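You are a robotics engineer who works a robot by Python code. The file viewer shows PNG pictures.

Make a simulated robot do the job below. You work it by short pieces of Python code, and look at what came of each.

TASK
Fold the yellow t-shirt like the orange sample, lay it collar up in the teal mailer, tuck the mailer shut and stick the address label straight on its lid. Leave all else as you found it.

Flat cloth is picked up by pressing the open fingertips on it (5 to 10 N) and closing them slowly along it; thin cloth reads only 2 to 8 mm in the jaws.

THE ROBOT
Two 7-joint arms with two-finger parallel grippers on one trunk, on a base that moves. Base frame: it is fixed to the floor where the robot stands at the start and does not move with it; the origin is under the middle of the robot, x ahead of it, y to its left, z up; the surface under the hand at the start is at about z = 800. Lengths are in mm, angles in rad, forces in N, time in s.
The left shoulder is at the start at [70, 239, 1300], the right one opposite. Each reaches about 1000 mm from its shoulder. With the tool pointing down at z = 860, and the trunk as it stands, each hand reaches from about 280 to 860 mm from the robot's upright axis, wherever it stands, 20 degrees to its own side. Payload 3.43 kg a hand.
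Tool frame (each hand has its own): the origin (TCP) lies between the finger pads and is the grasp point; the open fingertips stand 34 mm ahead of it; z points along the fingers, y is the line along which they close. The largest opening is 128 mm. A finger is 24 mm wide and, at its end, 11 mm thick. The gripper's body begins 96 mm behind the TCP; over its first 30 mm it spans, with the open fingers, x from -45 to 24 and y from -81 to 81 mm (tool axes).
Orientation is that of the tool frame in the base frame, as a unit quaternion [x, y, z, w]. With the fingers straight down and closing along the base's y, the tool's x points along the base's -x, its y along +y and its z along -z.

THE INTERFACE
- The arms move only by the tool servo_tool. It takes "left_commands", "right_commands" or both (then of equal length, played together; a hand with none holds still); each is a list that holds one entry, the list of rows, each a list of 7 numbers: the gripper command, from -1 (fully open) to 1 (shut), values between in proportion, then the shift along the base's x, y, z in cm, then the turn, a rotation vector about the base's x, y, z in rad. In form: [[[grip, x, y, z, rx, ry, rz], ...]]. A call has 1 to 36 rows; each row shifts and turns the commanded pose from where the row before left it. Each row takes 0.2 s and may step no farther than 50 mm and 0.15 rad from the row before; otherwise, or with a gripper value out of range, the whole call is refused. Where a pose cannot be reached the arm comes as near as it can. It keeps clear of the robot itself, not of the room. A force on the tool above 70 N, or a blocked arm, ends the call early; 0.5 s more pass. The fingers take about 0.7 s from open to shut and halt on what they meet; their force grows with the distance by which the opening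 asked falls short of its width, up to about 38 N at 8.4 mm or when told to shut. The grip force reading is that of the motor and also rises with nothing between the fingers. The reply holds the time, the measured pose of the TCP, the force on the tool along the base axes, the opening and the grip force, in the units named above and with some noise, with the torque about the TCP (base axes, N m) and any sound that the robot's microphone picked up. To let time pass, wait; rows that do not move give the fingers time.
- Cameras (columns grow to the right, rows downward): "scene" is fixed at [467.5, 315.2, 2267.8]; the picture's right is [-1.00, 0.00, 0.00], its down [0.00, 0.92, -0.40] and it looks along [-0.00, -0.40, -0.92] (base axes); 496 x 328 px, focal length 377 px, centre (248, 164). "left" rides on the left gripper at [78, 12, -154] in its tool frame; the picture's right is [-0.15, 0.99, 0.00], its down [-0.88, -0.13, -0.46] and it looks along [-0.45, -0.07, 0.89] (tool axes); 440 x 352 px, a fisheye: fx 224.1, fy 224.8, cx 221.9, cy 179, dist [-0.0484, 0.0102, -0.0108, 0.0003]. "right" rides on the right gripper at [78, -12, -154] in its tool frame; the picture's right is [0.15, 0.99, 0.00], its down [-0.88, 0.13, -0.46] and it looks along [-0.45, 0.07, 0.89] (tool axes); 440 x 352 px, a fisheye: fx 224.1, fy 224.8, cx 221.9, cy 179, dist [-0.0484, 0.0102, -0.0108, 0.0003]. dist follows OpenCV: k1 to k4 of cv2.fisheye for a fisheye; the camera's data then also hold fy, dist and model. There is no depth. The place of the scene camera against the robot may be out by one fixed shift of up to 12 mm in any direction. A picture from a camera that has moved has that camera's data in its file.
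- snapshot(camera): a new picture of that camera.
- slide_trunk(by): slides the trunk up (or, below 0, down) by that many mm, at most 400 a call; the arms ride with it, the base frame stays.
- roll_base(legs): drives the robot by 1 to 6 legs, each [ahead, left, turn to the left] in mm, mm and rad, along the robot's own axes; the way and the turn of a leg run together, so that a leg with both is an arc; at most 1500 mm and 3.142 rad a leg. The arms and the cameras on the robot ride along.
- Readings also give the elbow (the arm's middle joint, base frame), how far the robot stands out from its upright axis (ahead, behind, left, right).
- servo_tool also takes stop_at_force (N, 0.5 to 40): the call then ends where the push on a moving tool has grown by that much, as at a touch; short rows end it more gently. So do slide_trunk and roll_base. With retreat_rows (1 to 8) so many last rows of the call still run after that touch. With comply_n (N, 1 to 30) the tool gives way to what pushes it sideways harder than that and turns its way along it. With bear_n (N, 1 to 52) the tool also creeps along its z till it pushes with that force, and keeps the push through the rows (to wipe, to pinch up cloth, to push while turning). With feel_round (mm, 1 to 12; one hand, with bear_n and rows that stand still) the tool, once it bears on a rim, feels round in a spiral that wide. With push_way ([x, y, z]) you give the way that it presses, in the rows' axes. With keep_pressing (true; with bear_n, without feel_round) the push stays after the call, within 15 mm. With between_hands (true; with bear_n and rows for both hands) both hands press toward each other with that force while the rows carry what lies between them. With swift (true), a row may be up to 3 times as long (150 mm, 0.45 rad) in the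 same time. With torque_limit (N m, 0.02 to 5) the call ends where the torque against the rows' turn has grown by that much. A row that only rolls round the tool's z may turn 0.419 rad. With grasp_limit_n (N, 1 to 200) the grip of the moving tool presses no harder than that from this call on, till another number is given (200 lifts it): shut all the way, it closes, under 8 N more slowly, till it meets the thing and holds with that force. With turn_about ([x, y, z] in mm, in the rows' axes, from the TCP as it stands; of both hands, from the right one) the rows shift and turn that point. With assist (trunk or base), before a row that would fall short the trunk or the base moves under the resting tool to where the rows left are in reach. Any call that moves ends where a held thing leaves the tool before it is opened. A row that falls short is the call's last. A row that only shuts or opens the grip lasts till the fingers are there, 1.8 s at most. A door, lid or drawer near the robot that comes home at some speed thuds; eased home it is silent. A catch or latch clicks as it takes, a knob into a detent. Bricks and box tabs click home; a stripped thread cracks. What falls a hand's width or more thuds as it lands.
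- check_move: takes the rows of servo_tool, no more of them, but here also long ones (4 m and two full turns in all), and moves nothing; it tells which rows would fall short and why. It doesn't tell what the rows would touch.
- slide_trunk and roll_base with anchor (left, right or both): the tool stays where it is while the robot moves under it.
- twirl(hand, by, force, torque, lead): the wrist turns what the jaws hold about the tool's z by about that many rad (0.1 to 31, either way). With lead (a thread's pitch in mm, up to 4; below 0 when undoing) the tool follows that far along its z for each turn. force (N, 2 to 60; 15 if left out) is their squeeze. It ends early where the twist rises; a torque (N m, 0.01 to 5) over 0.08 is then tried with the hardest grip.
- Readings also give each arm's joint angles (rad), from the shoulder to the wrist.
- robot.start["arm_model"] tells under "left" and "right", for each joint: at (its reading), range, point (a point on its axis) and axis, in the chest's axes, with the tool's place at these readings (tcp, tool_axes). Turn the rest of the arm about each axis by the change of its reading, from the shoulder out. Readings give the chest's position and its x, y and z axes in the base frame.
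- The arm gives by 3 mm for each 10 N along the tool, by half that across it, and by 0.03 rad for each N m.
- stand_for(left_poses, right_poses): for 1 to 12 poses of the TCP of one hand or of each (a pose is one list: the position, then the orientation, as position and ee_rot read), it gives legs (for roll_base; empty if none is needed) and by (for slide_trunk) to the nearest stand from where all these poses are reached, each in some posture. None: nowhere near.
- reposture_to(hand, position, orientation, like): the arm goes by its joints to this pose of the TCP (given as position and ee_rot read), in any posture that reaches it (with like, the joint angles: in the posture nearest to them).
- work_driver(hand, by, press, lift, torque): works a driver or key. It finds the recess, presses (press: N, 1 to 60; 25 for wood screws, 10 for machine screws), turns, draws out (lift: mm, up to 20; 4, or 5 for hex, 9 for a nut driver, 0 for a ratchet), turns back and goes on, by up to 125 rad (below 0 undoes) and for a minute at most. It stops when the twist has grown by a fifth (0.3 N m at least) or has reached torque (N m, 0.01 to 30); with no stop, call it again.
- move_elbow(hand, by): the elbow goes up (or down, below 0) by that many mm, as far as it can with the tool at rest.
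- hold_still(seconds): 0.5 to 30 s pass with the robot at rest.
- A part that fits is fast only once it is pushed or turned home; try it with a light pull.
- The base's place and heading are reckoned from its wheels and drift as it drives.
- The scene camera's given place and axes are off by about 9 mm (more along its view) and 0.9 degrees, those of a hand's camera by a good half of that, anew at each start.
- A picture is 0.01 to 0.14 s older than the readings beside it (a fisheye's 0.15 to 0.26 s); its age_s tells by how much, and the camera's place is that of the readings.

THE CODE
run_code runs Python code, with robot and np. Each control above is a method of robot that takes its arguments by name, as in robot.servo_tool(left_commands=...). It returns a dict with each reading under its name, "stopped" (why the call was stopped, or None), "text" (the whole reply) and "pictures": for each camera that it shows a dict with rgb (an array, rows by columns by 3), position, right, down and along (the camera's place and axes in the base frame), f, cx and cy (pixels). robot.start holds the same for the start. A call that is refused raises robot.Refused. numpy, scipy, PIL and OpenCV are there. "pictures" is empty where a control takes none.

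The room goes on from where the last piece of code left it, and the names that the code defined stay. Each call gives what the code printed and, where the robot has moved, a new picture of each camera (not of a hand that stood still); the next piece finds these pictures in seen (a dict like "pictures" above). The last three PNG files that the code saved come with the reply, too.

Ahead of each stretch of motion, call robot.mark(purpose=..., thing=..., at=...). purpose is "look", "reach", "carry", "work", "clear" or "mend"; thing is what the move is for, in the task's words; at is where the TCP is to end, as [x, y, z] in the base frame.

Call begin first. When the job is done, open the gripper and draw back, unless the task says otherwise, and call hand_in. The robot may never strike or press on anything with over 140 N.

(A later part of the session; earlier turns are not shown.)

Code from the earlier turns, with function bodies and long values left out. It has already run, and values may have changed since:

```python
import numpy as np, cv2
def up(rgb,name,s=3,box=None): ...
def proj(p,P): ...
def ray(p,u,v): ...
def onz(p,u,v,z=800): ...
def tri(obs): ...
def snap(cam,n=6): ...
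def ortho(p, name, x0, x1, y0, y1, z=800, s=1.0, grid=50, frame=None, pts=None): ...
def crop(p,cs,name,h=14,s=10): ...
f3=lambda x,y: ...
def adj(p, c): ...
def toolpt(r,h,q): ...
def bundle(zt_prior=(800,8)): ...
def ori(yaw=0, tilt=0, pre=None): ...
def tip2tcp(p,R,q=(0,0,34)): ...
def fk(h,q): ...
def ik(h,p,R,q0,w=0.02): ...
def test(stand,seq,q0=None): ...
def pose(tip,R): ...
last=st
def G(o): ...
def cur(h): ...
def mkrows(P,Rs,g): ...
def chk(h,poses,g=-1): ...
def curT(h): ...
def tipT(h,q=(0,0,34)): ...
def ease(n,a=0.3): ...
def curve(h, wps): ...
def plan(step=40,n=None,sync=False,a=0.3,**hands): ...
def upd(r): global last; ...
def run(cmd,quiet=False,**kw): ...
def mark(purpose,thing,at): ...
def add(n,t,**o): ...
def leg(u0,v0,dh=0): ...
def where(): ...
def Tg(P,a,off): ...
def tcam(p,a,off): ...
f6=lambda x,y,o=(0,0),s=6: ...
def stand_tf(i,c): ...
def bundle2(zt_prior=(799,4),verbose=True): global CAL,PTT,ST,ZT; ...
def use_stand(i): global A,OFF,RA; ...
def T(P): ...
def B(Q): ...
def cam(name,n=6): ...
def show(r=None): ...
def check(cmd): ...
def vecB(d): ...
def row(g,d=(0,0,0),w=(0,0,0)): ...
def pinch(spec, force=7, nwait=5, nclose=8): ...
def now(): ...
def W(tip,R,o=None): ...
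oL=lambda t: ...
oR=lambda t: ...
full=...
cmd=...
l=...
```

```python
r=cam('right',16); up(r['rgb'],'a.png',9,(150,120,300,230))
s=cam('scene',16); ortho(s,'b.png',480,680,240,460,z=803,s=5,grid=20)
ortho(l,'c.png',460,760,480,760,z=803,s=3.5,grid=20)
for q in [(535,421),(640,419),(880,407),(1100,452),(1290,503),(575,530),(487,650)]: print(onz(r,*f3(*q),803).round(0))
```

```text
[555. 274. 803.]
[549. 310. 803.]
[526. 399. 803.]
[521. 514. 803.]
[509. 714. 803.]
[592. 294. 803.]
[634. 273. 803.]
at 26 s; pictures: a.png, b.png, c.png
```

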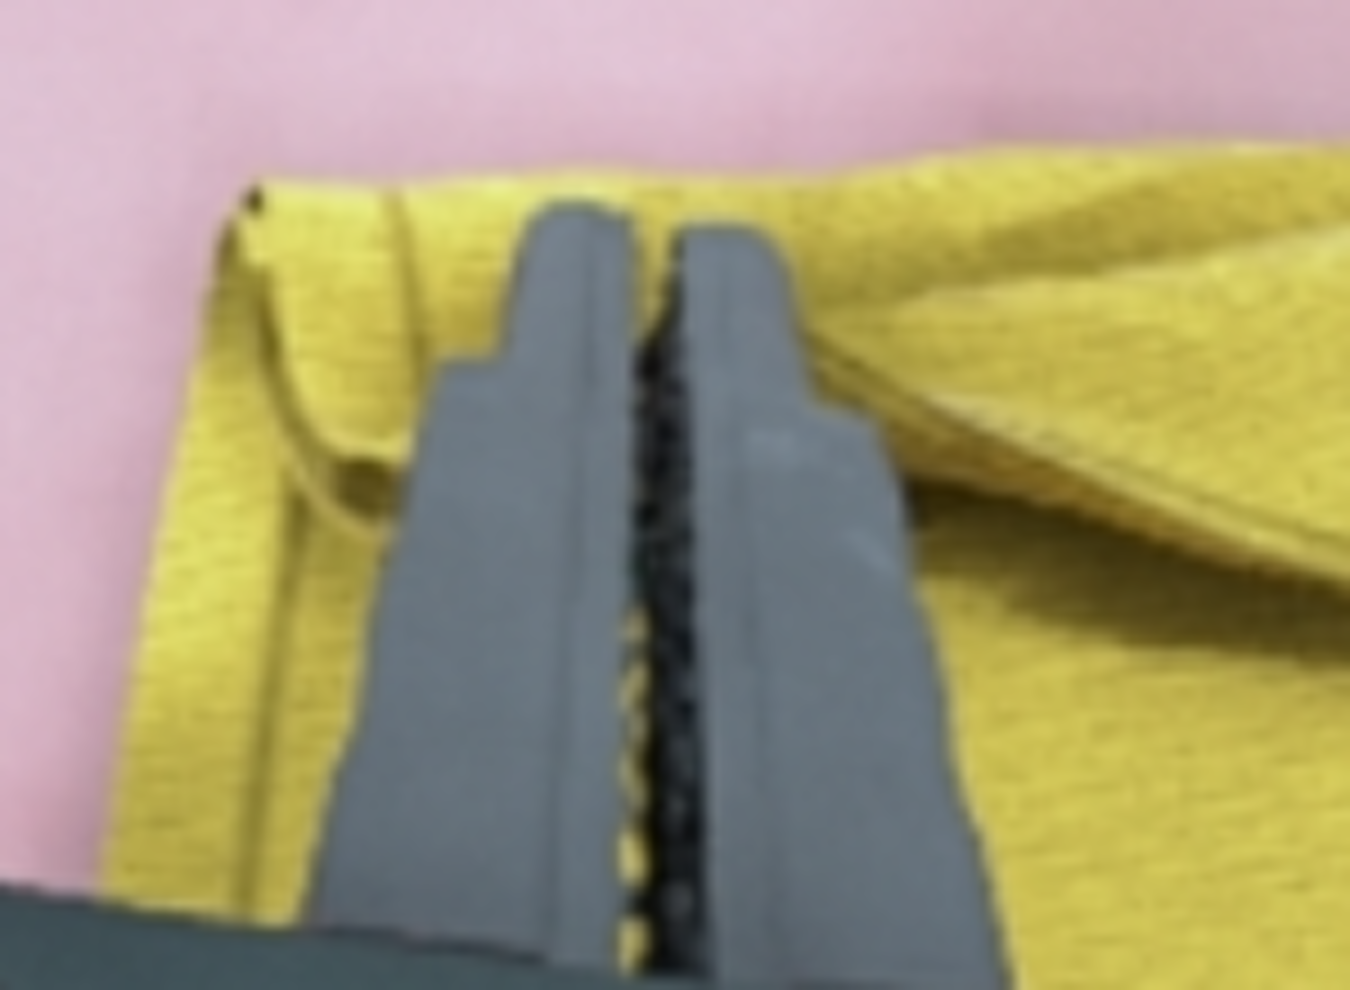

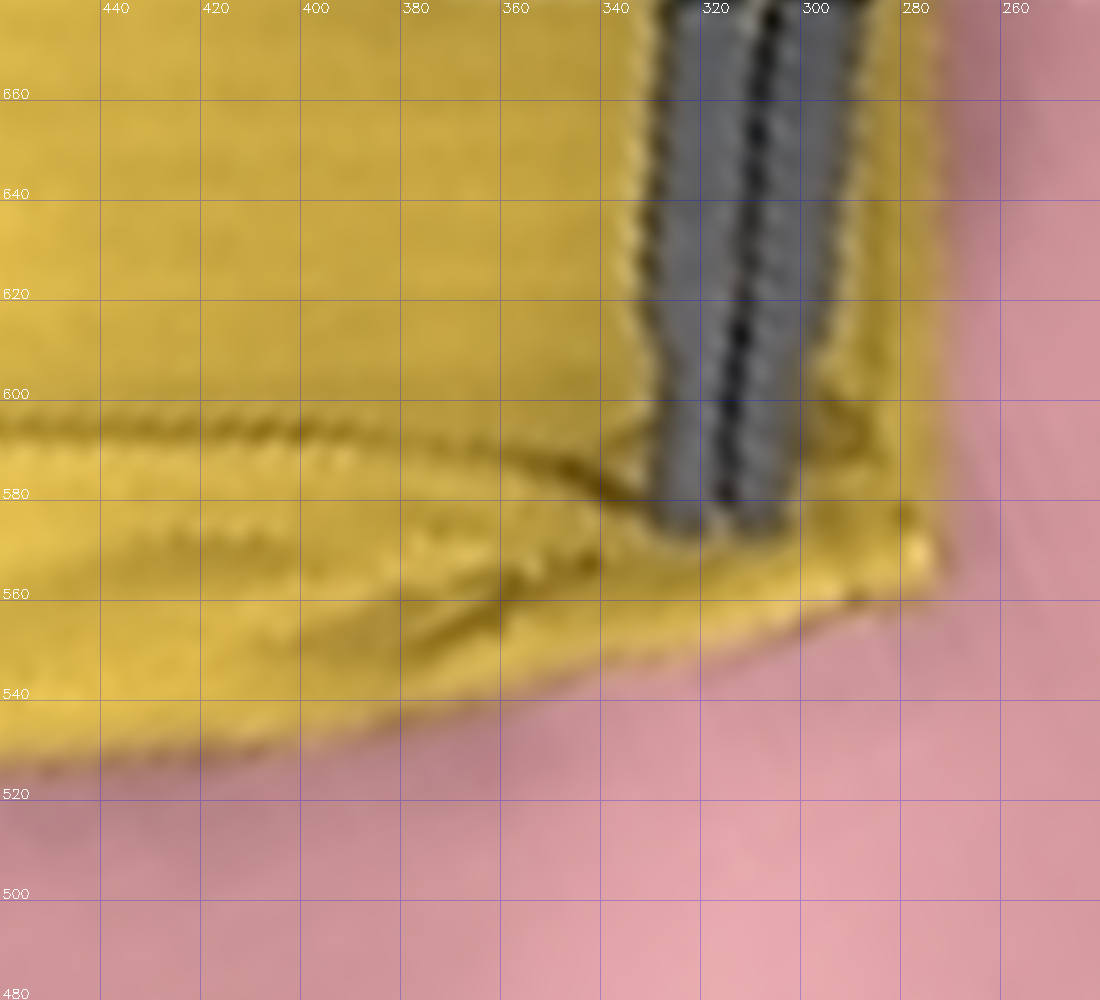

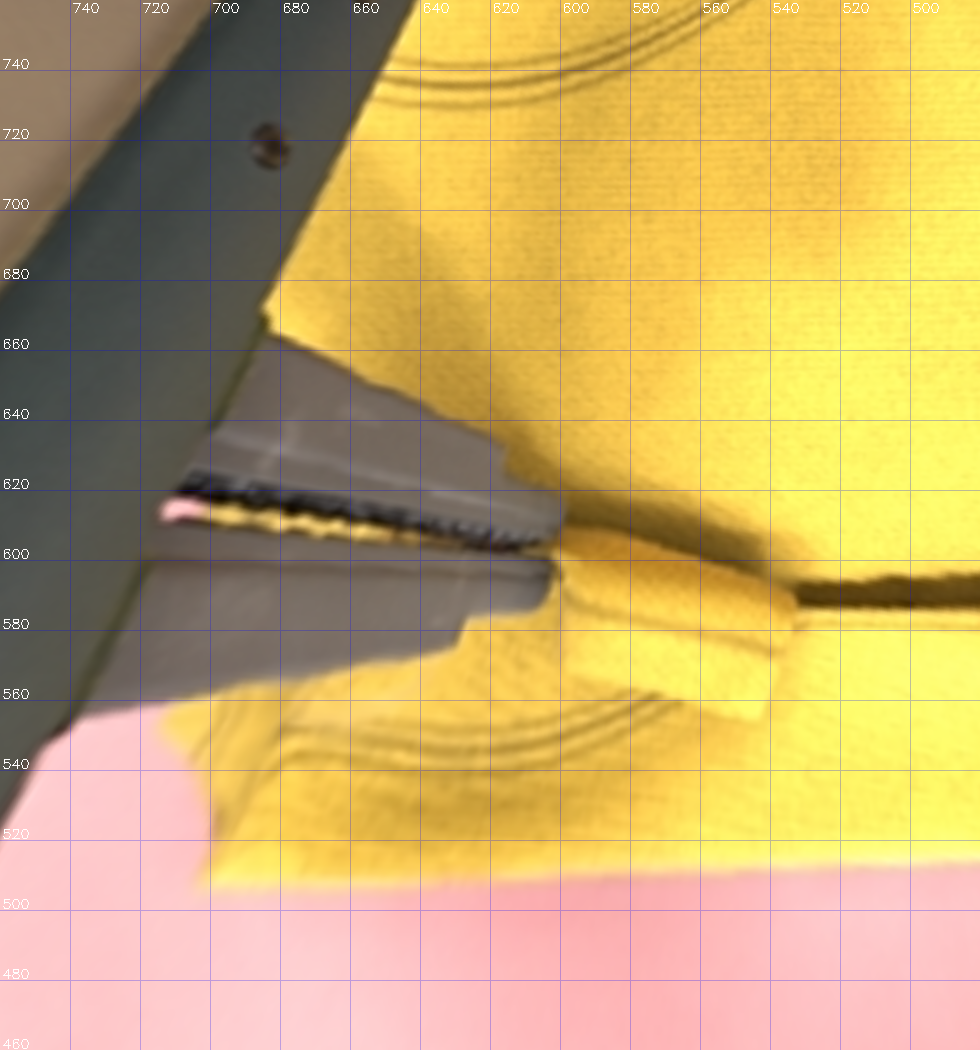

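```python
cmd=plan(step=15,right=[W([540,316,833],oR(47))])
cmd['right_commands'][0]+= [row(G(12)),row(G(24)),row(G(40)),row(G(40))]
run(cmd)
r=cam('right'); s=cam('scene'); up(r['rgb'],'b.png',4,(120,80,440,260));ortho(s,'c.png',420,920,200,760,z=803,s=2,grid=50)
```

```text
t 28.6 stopped: None
  left tcp [631.3 605.7 848.5] tip [612.6 605.8 820.1] z [-0.55  0.   -0.84] y [-0.84  0.    0.55] open 3.2 gf 37.9 F [-0.2  0.2  0.8] q [ 1.22  0.29 -1.6   0.89 -1.43  1.74 -0.97]
  right tcp [564.4 316.3 856.4] tip [539.6 316.2 833.1] z [-0.73 -0.   -0.68] y [-0.  1. -0.] open 40.1 gf 0.0 F [-3.3 -0.9  0.3] q [ 1.17  0.25 -1.59  0.94  1.86 -1.87  0.74]
at 29 s; pictures: scene, right, b.png, c.png
```

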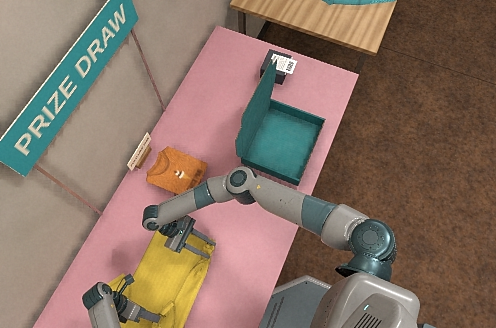

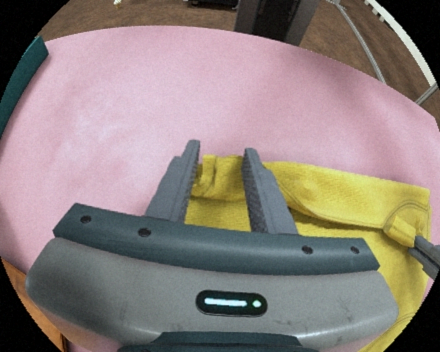

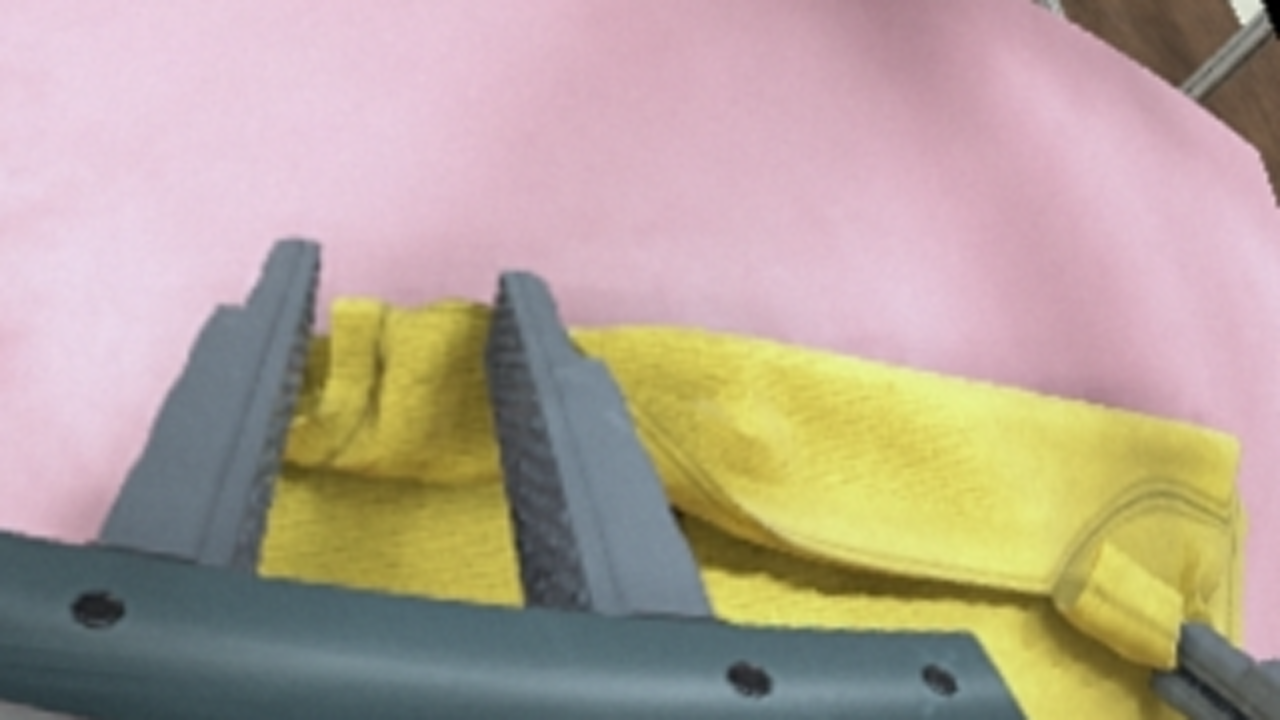

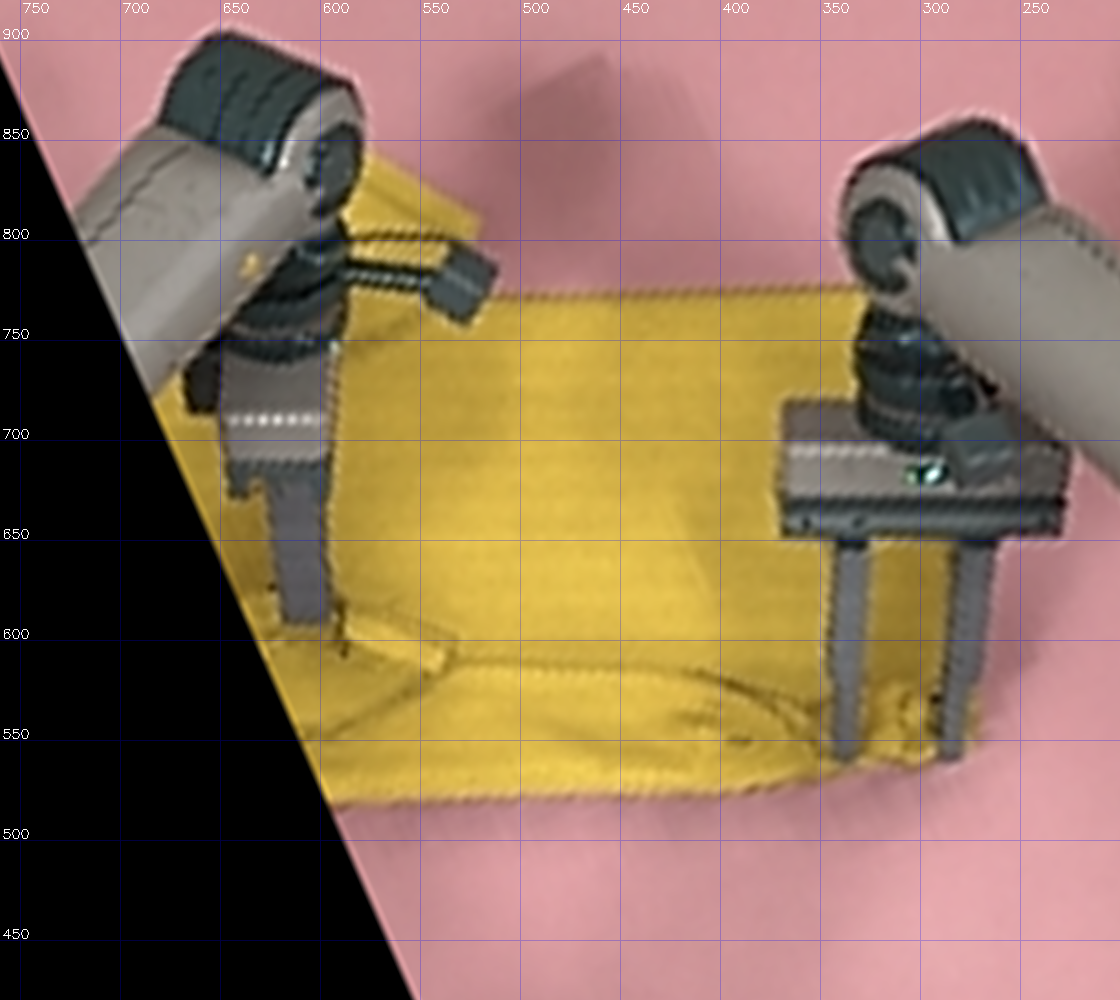

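```python
cmd=plan(step=20,right=[W([535,316,875],oR(30))])
mark('clear','yellow t-shirt',tip2tcp([535,316,875],oR(30))); run(cmd)
r_=r; r=cam('right',10); s=cam('scene',10); up(r['rgb'],'b.png',6,(140,110,360,250)); ortho(s,'c.png',480,680,240,460,z=803,s=5,grid=20)
```

```text
t 30.5 stopped: None
  left tcp [631.2 605.6 848.5] tip [612.6 605.7 820.1] z [-0.55  0.   -0.84] y [-0.84  0.    0.55] open 3.2 gf 37.7 F [-0.3  0.1  0.6] q [ 1.22  0.28 -1.6   0.88 -1.43  1.74 -0.97]
  right tcp [552.1 315.6 903.3] tip [535.  315.6 873.9] z [-0.5  -0.   -0.86] y [-0.  1.  0.] open 40.1 gf 0.0 F [-1.9 -1.2 -0.7] q [ 1.24  0.44 -1.55  1.44  1.74 -1.69  1.03]
at 30 s; pictures: scene, right, b.png, c.png
```

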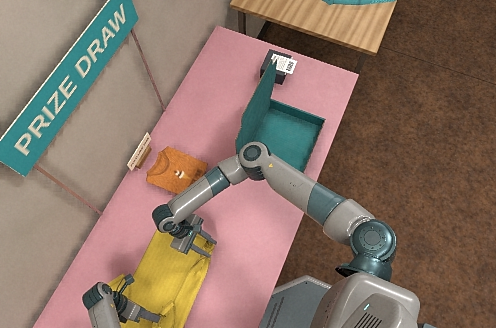

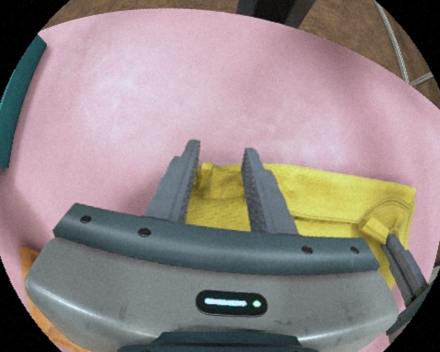

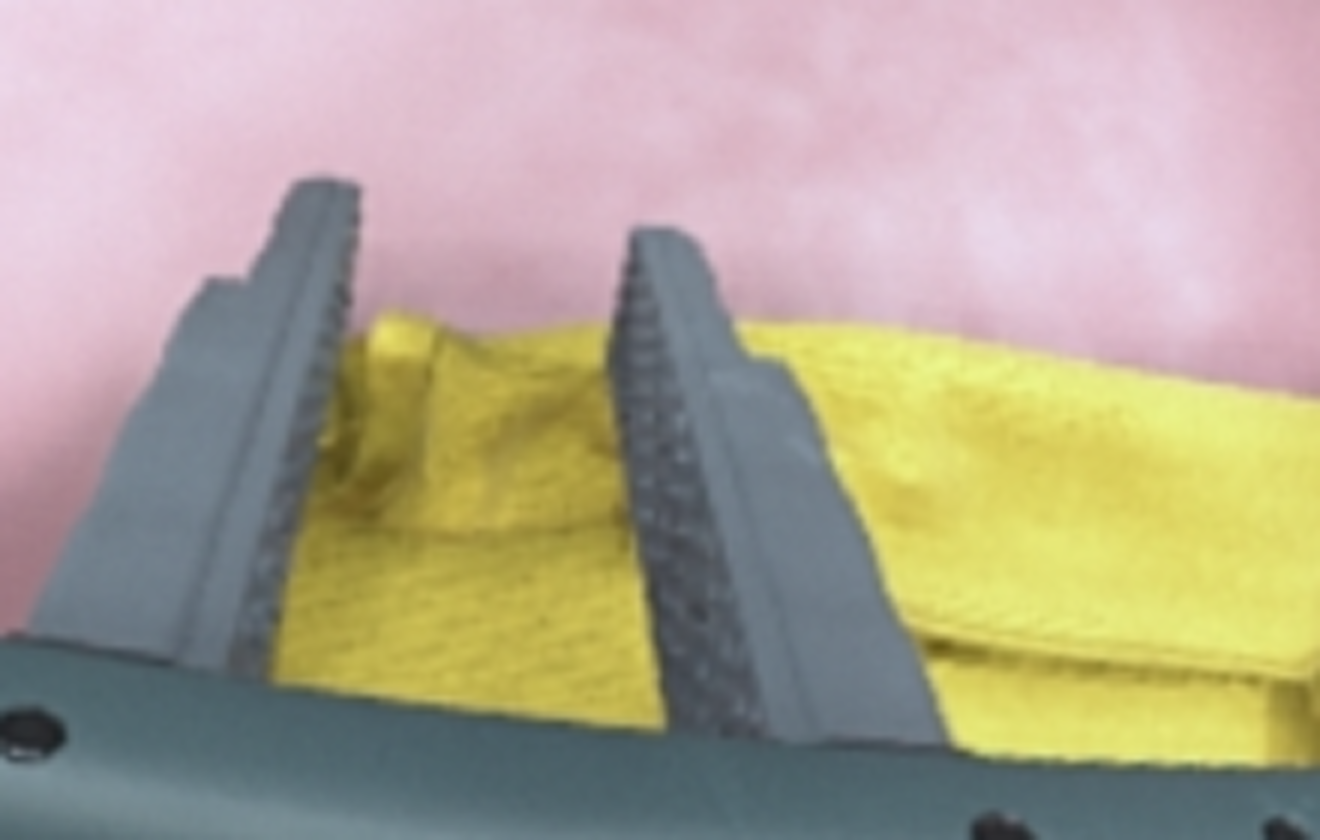

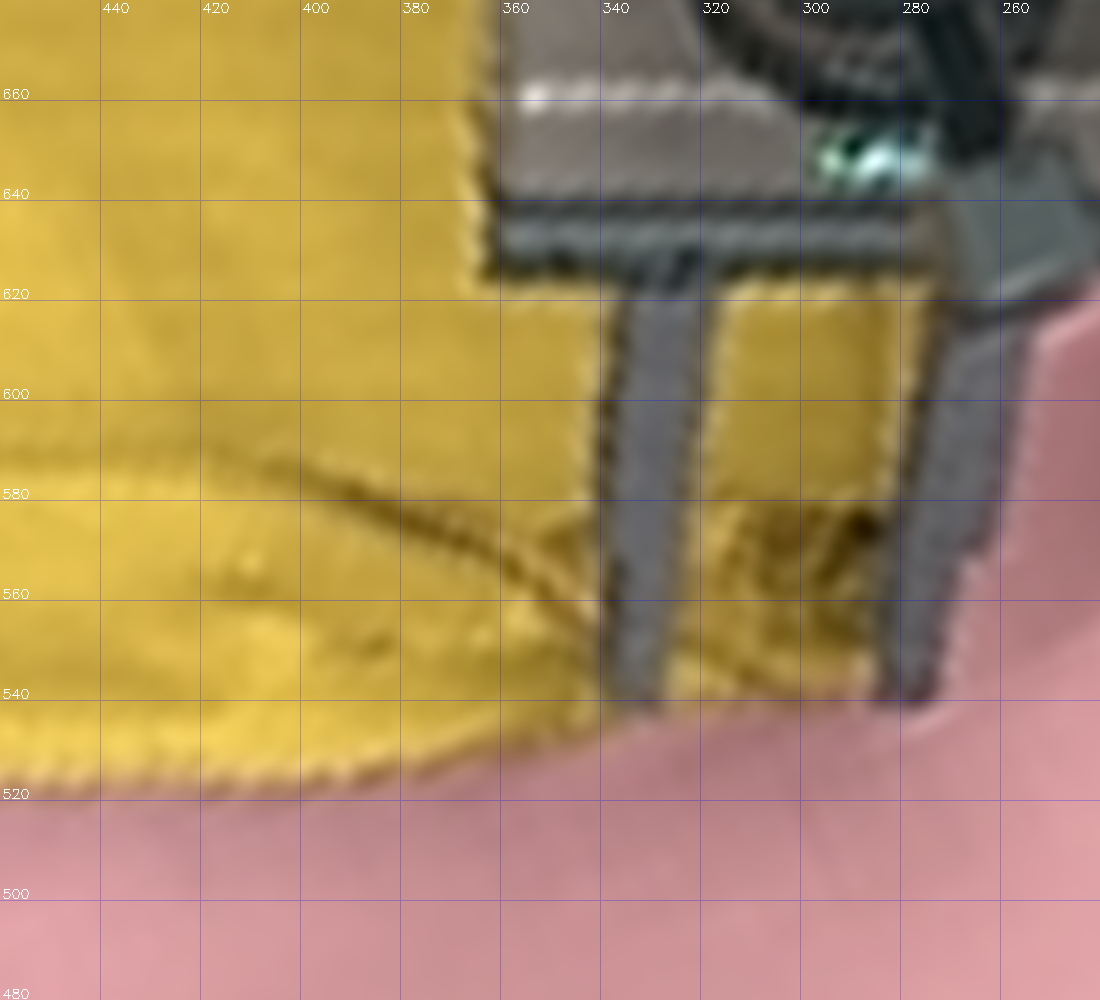

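```python
up(r_['rgb'],'a.png',12,(185,135,275,210)); up(r['rgb'],'b.png',12,(185,135,275,210))
ortho(r,'c.png',480,680,240,460,z=808,s=5,grid=20)
print(r_['position'],r['position'])
```

```text
[ 628.116  306.206 1016.375] [ 567.362  304.832 1074.915]
at 30 s; pictures: a.png, b.png, c.png
```

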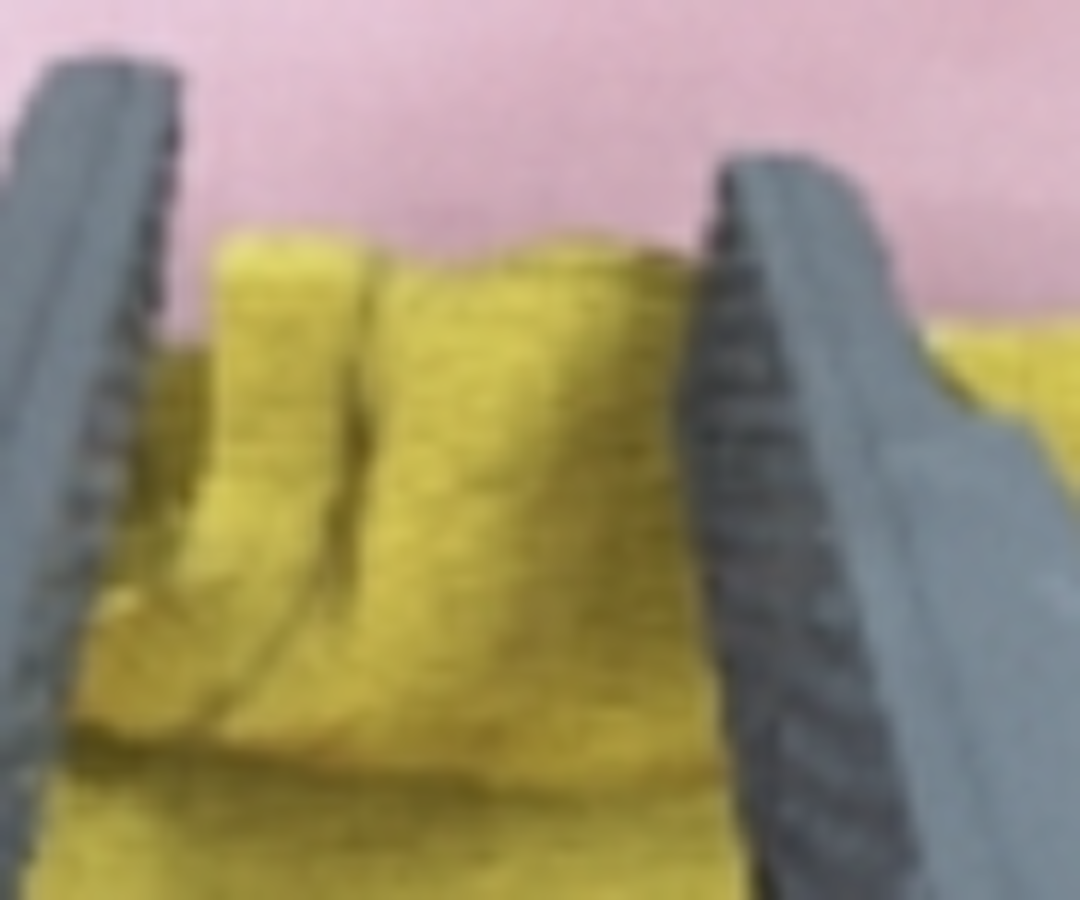

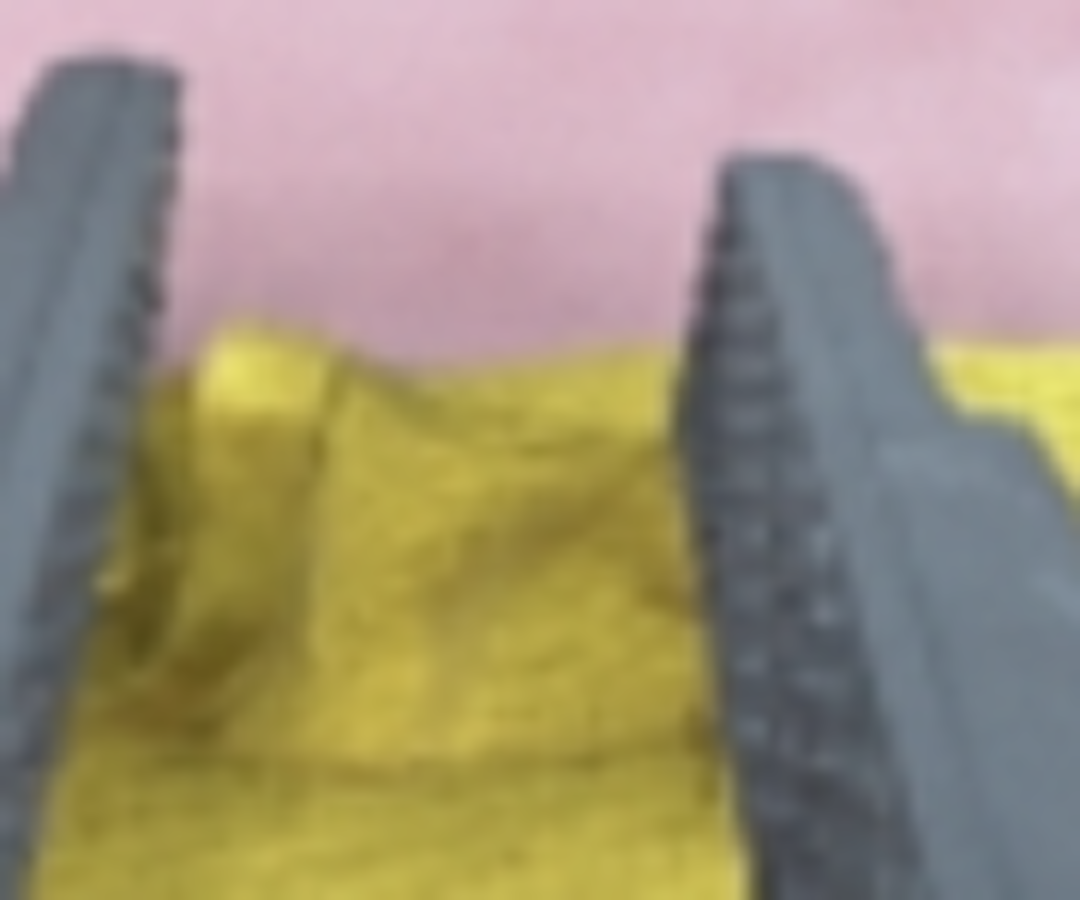

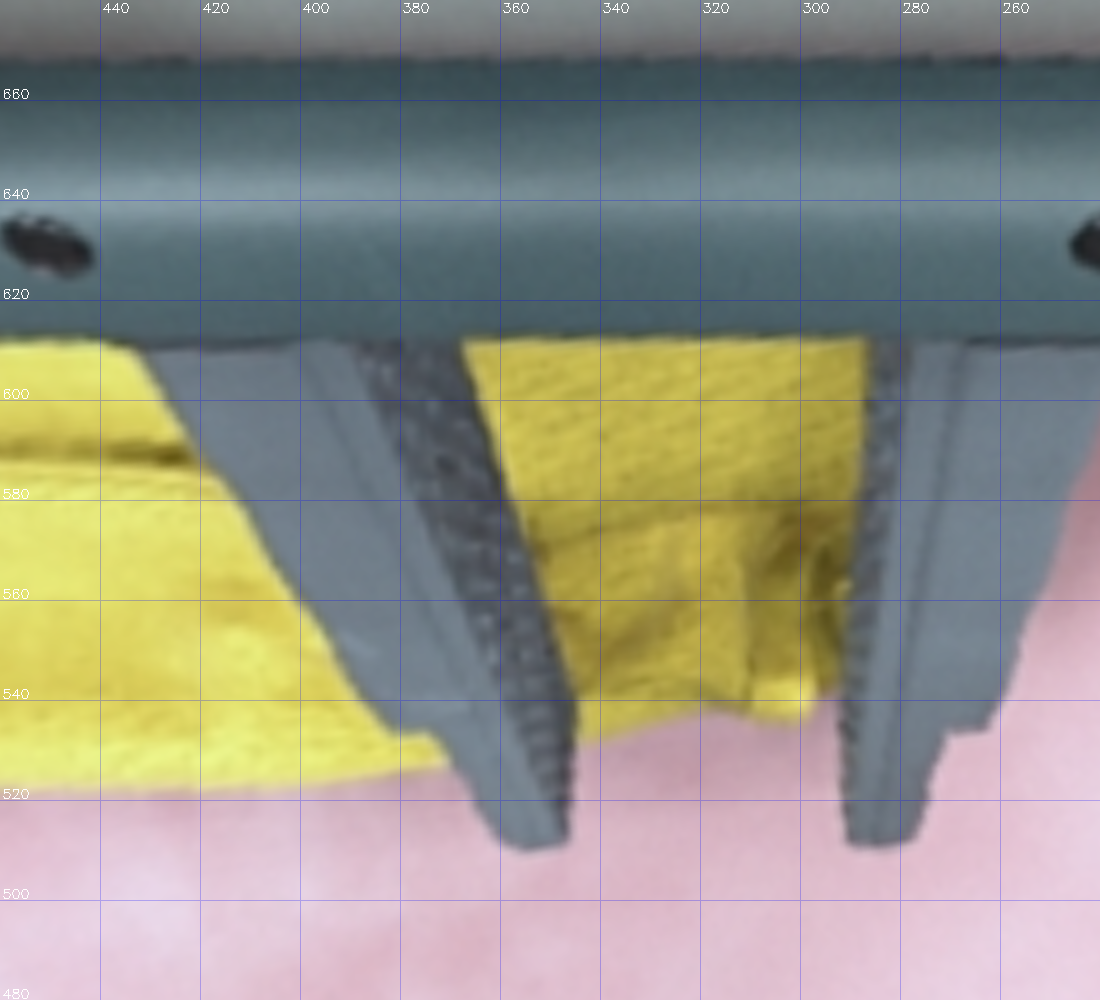

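```python
print(tri([(r_,202.4,155),(r,201.2,163.3)]))
oP=lambda t:ori(-90,pre=[0,t,0])
def WP(pad,R,o,side=-1): return (tip2tcp(pad,R,(0,side*o/2,34)),R,o)
Rg=oP(-55); zg=Rg.apply([0,0,1]); print(zg,Rg.apply([0,1,0]))
g0=np.array([549,306,811.])
cmd=plan(right=[W([505,310,880],ori(-50,pre=[0,-15,0]),30),WP(g0-zg*42,Rg,26)])
if check(cmd):
    mark('mend','yellow t-shirt',WP(g0,Rg,26)[0]); run(cmd); print(T(last['right_elbow']))
    r4=cam('right',10); up(r4['rgb'],'a.png',6,(120,60,340,230))
```

```text
(array([540.68 , 298.225, 828.809]), [array([-0.9, -0.1]), array([0.8, 0.1])])
[ 0.819 -0.    -0.574] [0.574 0.    0.819]
24 rows: every row is in reach
t 35.7 stopped: None
  left tcp [630.9 605.3 848.7] tip [612.3 605.4 820.2] z [-0.55  0.   -0.84] y [-0.84  0.    0.55] open 3.2 gf 38.4 F [-0.3  0.3  0.7] q [ 1.23  0.28 -1.6   0.88 -1.43  1.74 -0.97]
  right tcp [493.5 306.  866. ] tip [521.4 306.  846.5] z [ 0.82  0.   -0.57] y [0.57 0.   0.82] open 28.1 gf 0.0 F [3.5 1.6 0.1] q [ 0.36  0.6  -1.26  2.31 -0.41 -1.57  2.87]
[227.543 -21.89  955.   ]
at 36 s; pictures: scene, right, a.png
```

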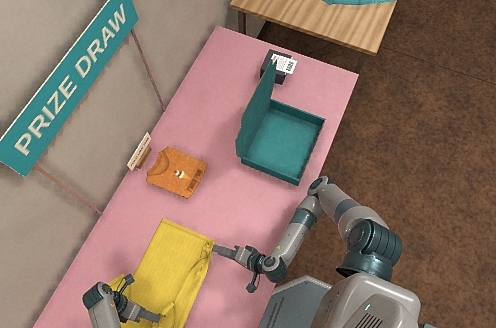

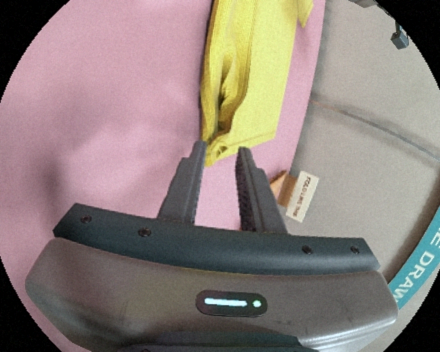

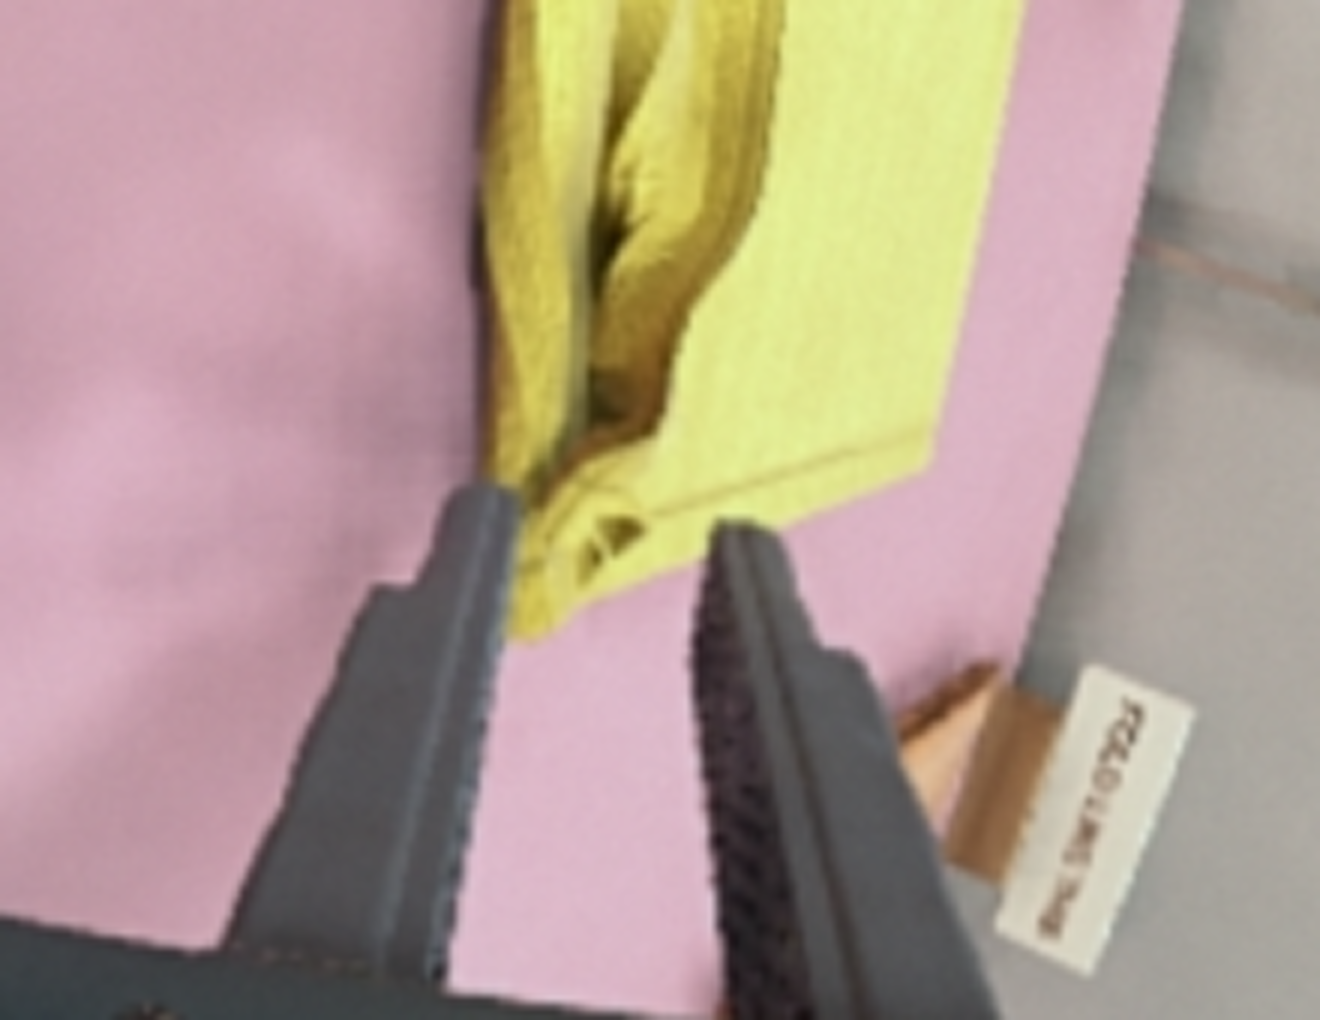

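```python
from scipy.optimize import brentq
ev=[290,300,310,320,340,360,380,400,440]; eu=[541,541,543,548,553,567,577,585,588]
for q in [(775,100),(760,210),(715,285),(675,350),(662,425),(600,440),(565,462),(535,505),(520,570)]:
    u_,v_=f6(*q,(120,60)); d=ray(r4,u_,v_); o=r4['position']
    def g(t):
        P=o+t*d; Q=onz(s,*proj(s,P),803); return Q[0]-np.interp(Q[1],ev,eu)
    t=brentq(g,100,400); print(q,(o+t*d).round(0))
print('fold outer bottom',[onz(r4,*f6(*q,(120,60)),803).round(0) for q in [(480,200),(480,450),(510,635)]])
s=cam('scene',16); ortho(s,'c.png',480,680,240,460,z=810,s=5,grid=20)
up(r4['rgb'],'a.png',14,(185,100,255,175))
```

```text
(775, 100) [570. 380. 832.]
(760, 210) [559. 360. 839.]
(715, 285) [550. 347. 839.]
(675, 350) [546. 336. 836.]
(662, 425) [542. 324. 838.]
(600, 440) [542. 318. 827.]
(565, 462) [540. 312. 822.]
(535, 505) [539. 304. 818.]
(520, 570) [539. 291. 816.]
fold outer bottom [array([531., 355., 803.]), array([540., 309., 803.]), array([557., 268., 803.])]
at 36 s; pictures: c.png, a.png
```

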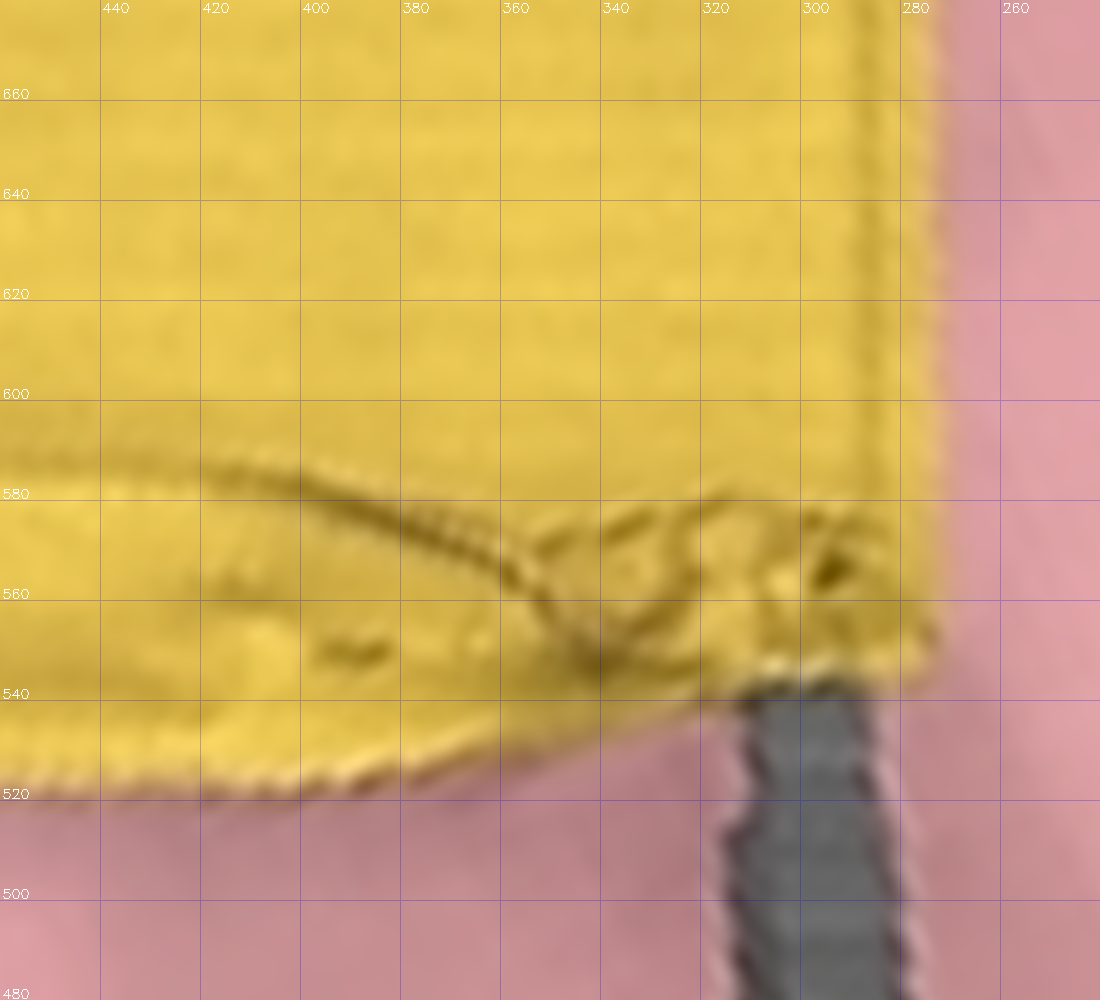

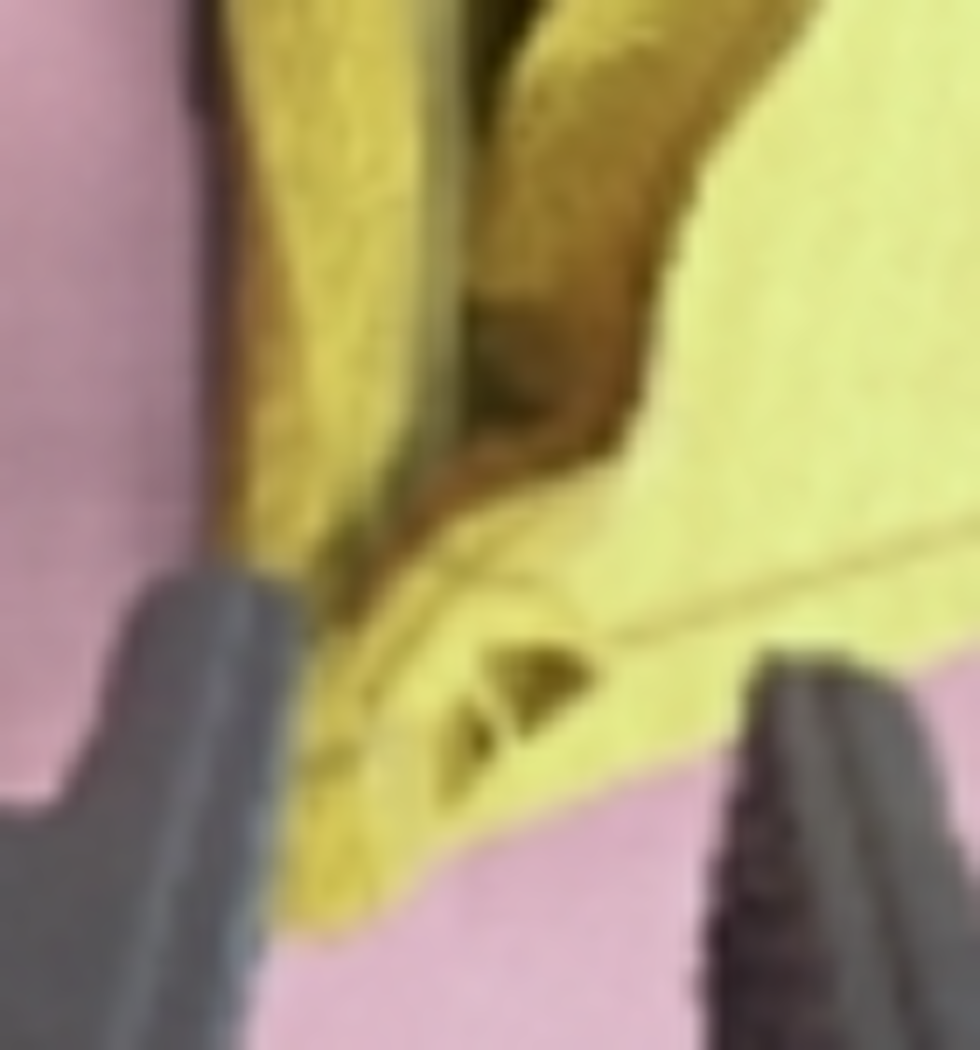

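```python
g0=np.array([553,326,814.])
cmd=plan(step=12,right=[WP(g0-zg*28,Rg,28),WP(g0,Rg,28)])
yv=Rg.apply([0,1,0])
cmd['right_commands'][0]+=[row(G(28-7*i),-yv*3.3) for i in range(1,5)]+[row(1)]*2
run(cmd)
r4=cam('right',8); up(r4['rgb'],'a.png',6,(120,60,340,230))
```

```text
t 38.1 stopped: None
  left tcp [631.1 605.6 848.7] tip [612.5 605.7 820.3] z [-0.55  0.   -0.84] y [-0.84  0.    0.55] open 3.2 gf 38.4 F [-0.2  0.6  0.8] q [ 1.23  0.28 -1.6   0.88 -1.43  1.74 -0.97]
  right tcp [526.4 326.4 834.3] tip [554.4 326.5 814.9] z [ 0.82  0.   -0.57] y [ 0.57 -0.    0.82] open 2.3 gf 38.5 F [3.  2.7 1.1] q [ 0.16  0.45 -0.97  2.15 -0.45 -1.37  2.65]
at 38 s; pictures: scene, right, a.png
```

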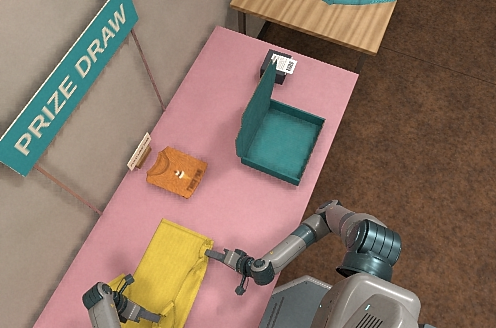

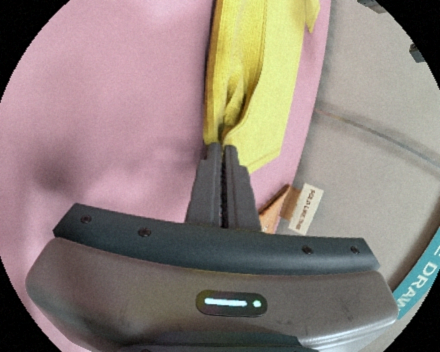

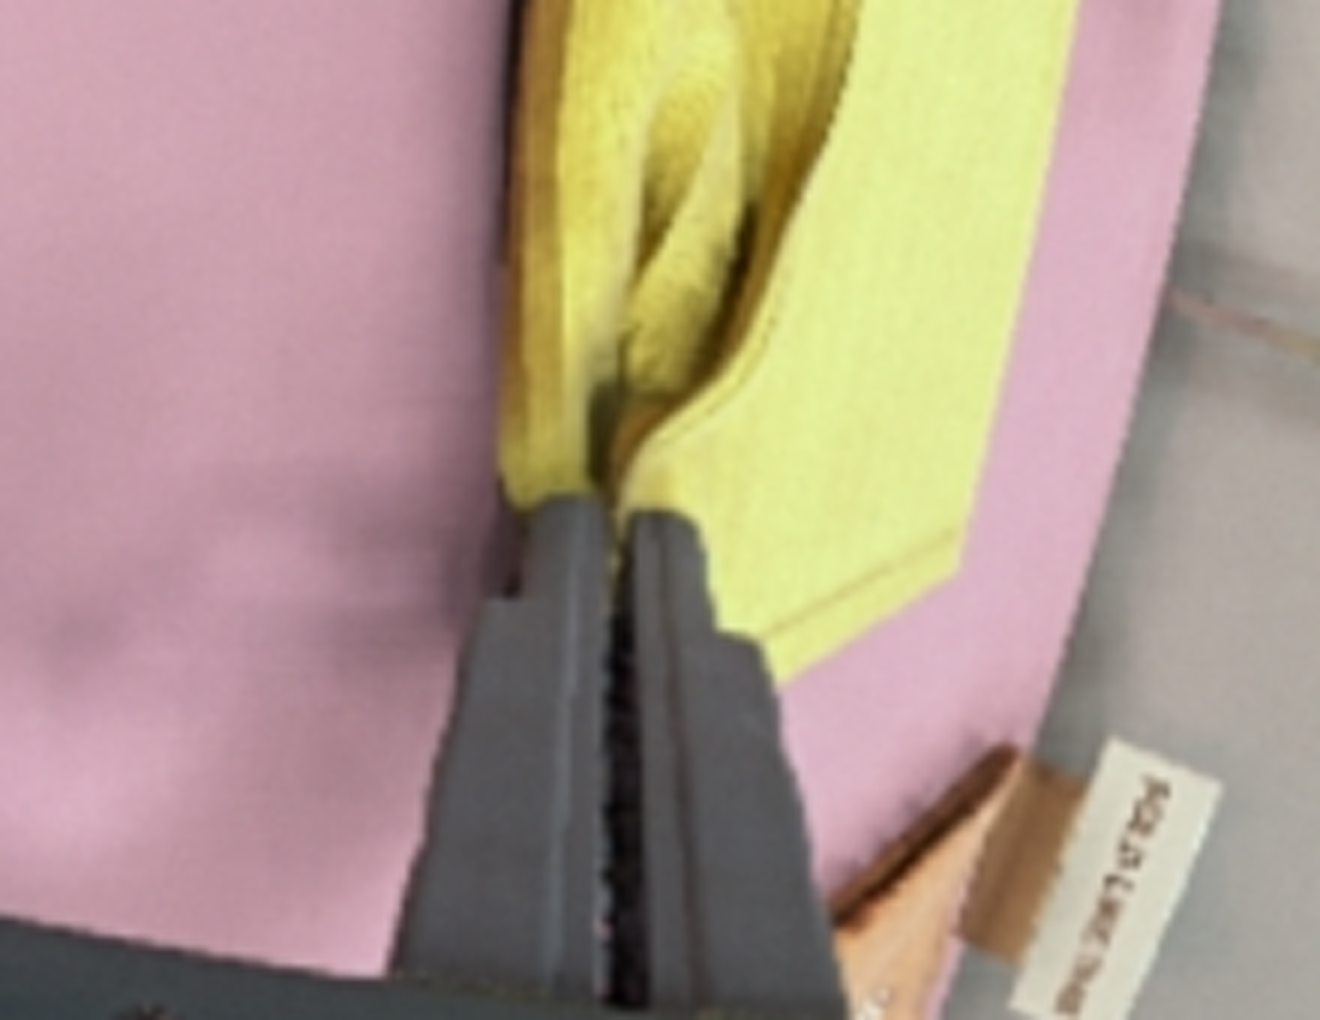

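```python
cmd=plan(step=18,right=[W([528,328,850],oP(-42)),W([510,328,872],oP(-25))])
if check(cmd):
    run(cmd); r4=cam('right',8); up(r4['rgb'],'a.png',5,(100,20,340,230)); s=cam('scene',10); ortho(s,'c.png',460,800,240,620,z=805,s=3,grid=20)
```

```text
13 rows: every row is in reach
t 41.2 stopped: None
  left tcp [630.9 605.6 848.7] tip [612.3 605.7 820.3] z [-0.55  0.   -0.84] y [-0.84  0.    0.55] open 3.2 gf 38.0 F [-0.6 -0.1  0.8] q [ 1.22  0.28 -1.6   0.88 -1.43  1.74 -0.97]
  right tcp [495.  328.2 902.7] tip [509.4 328.1 871.9] z [ 0.42 -0.   -0.91] y [0.91 0.   0.42] open 2.1 gf 37.8 F [ 1.3  1.5 -1. ] q [ 0.44  0.37 -0.85  2.31  0.26 -2.01  2.57]
at 41 s; pictures: scene, right, a.png, c.png
```

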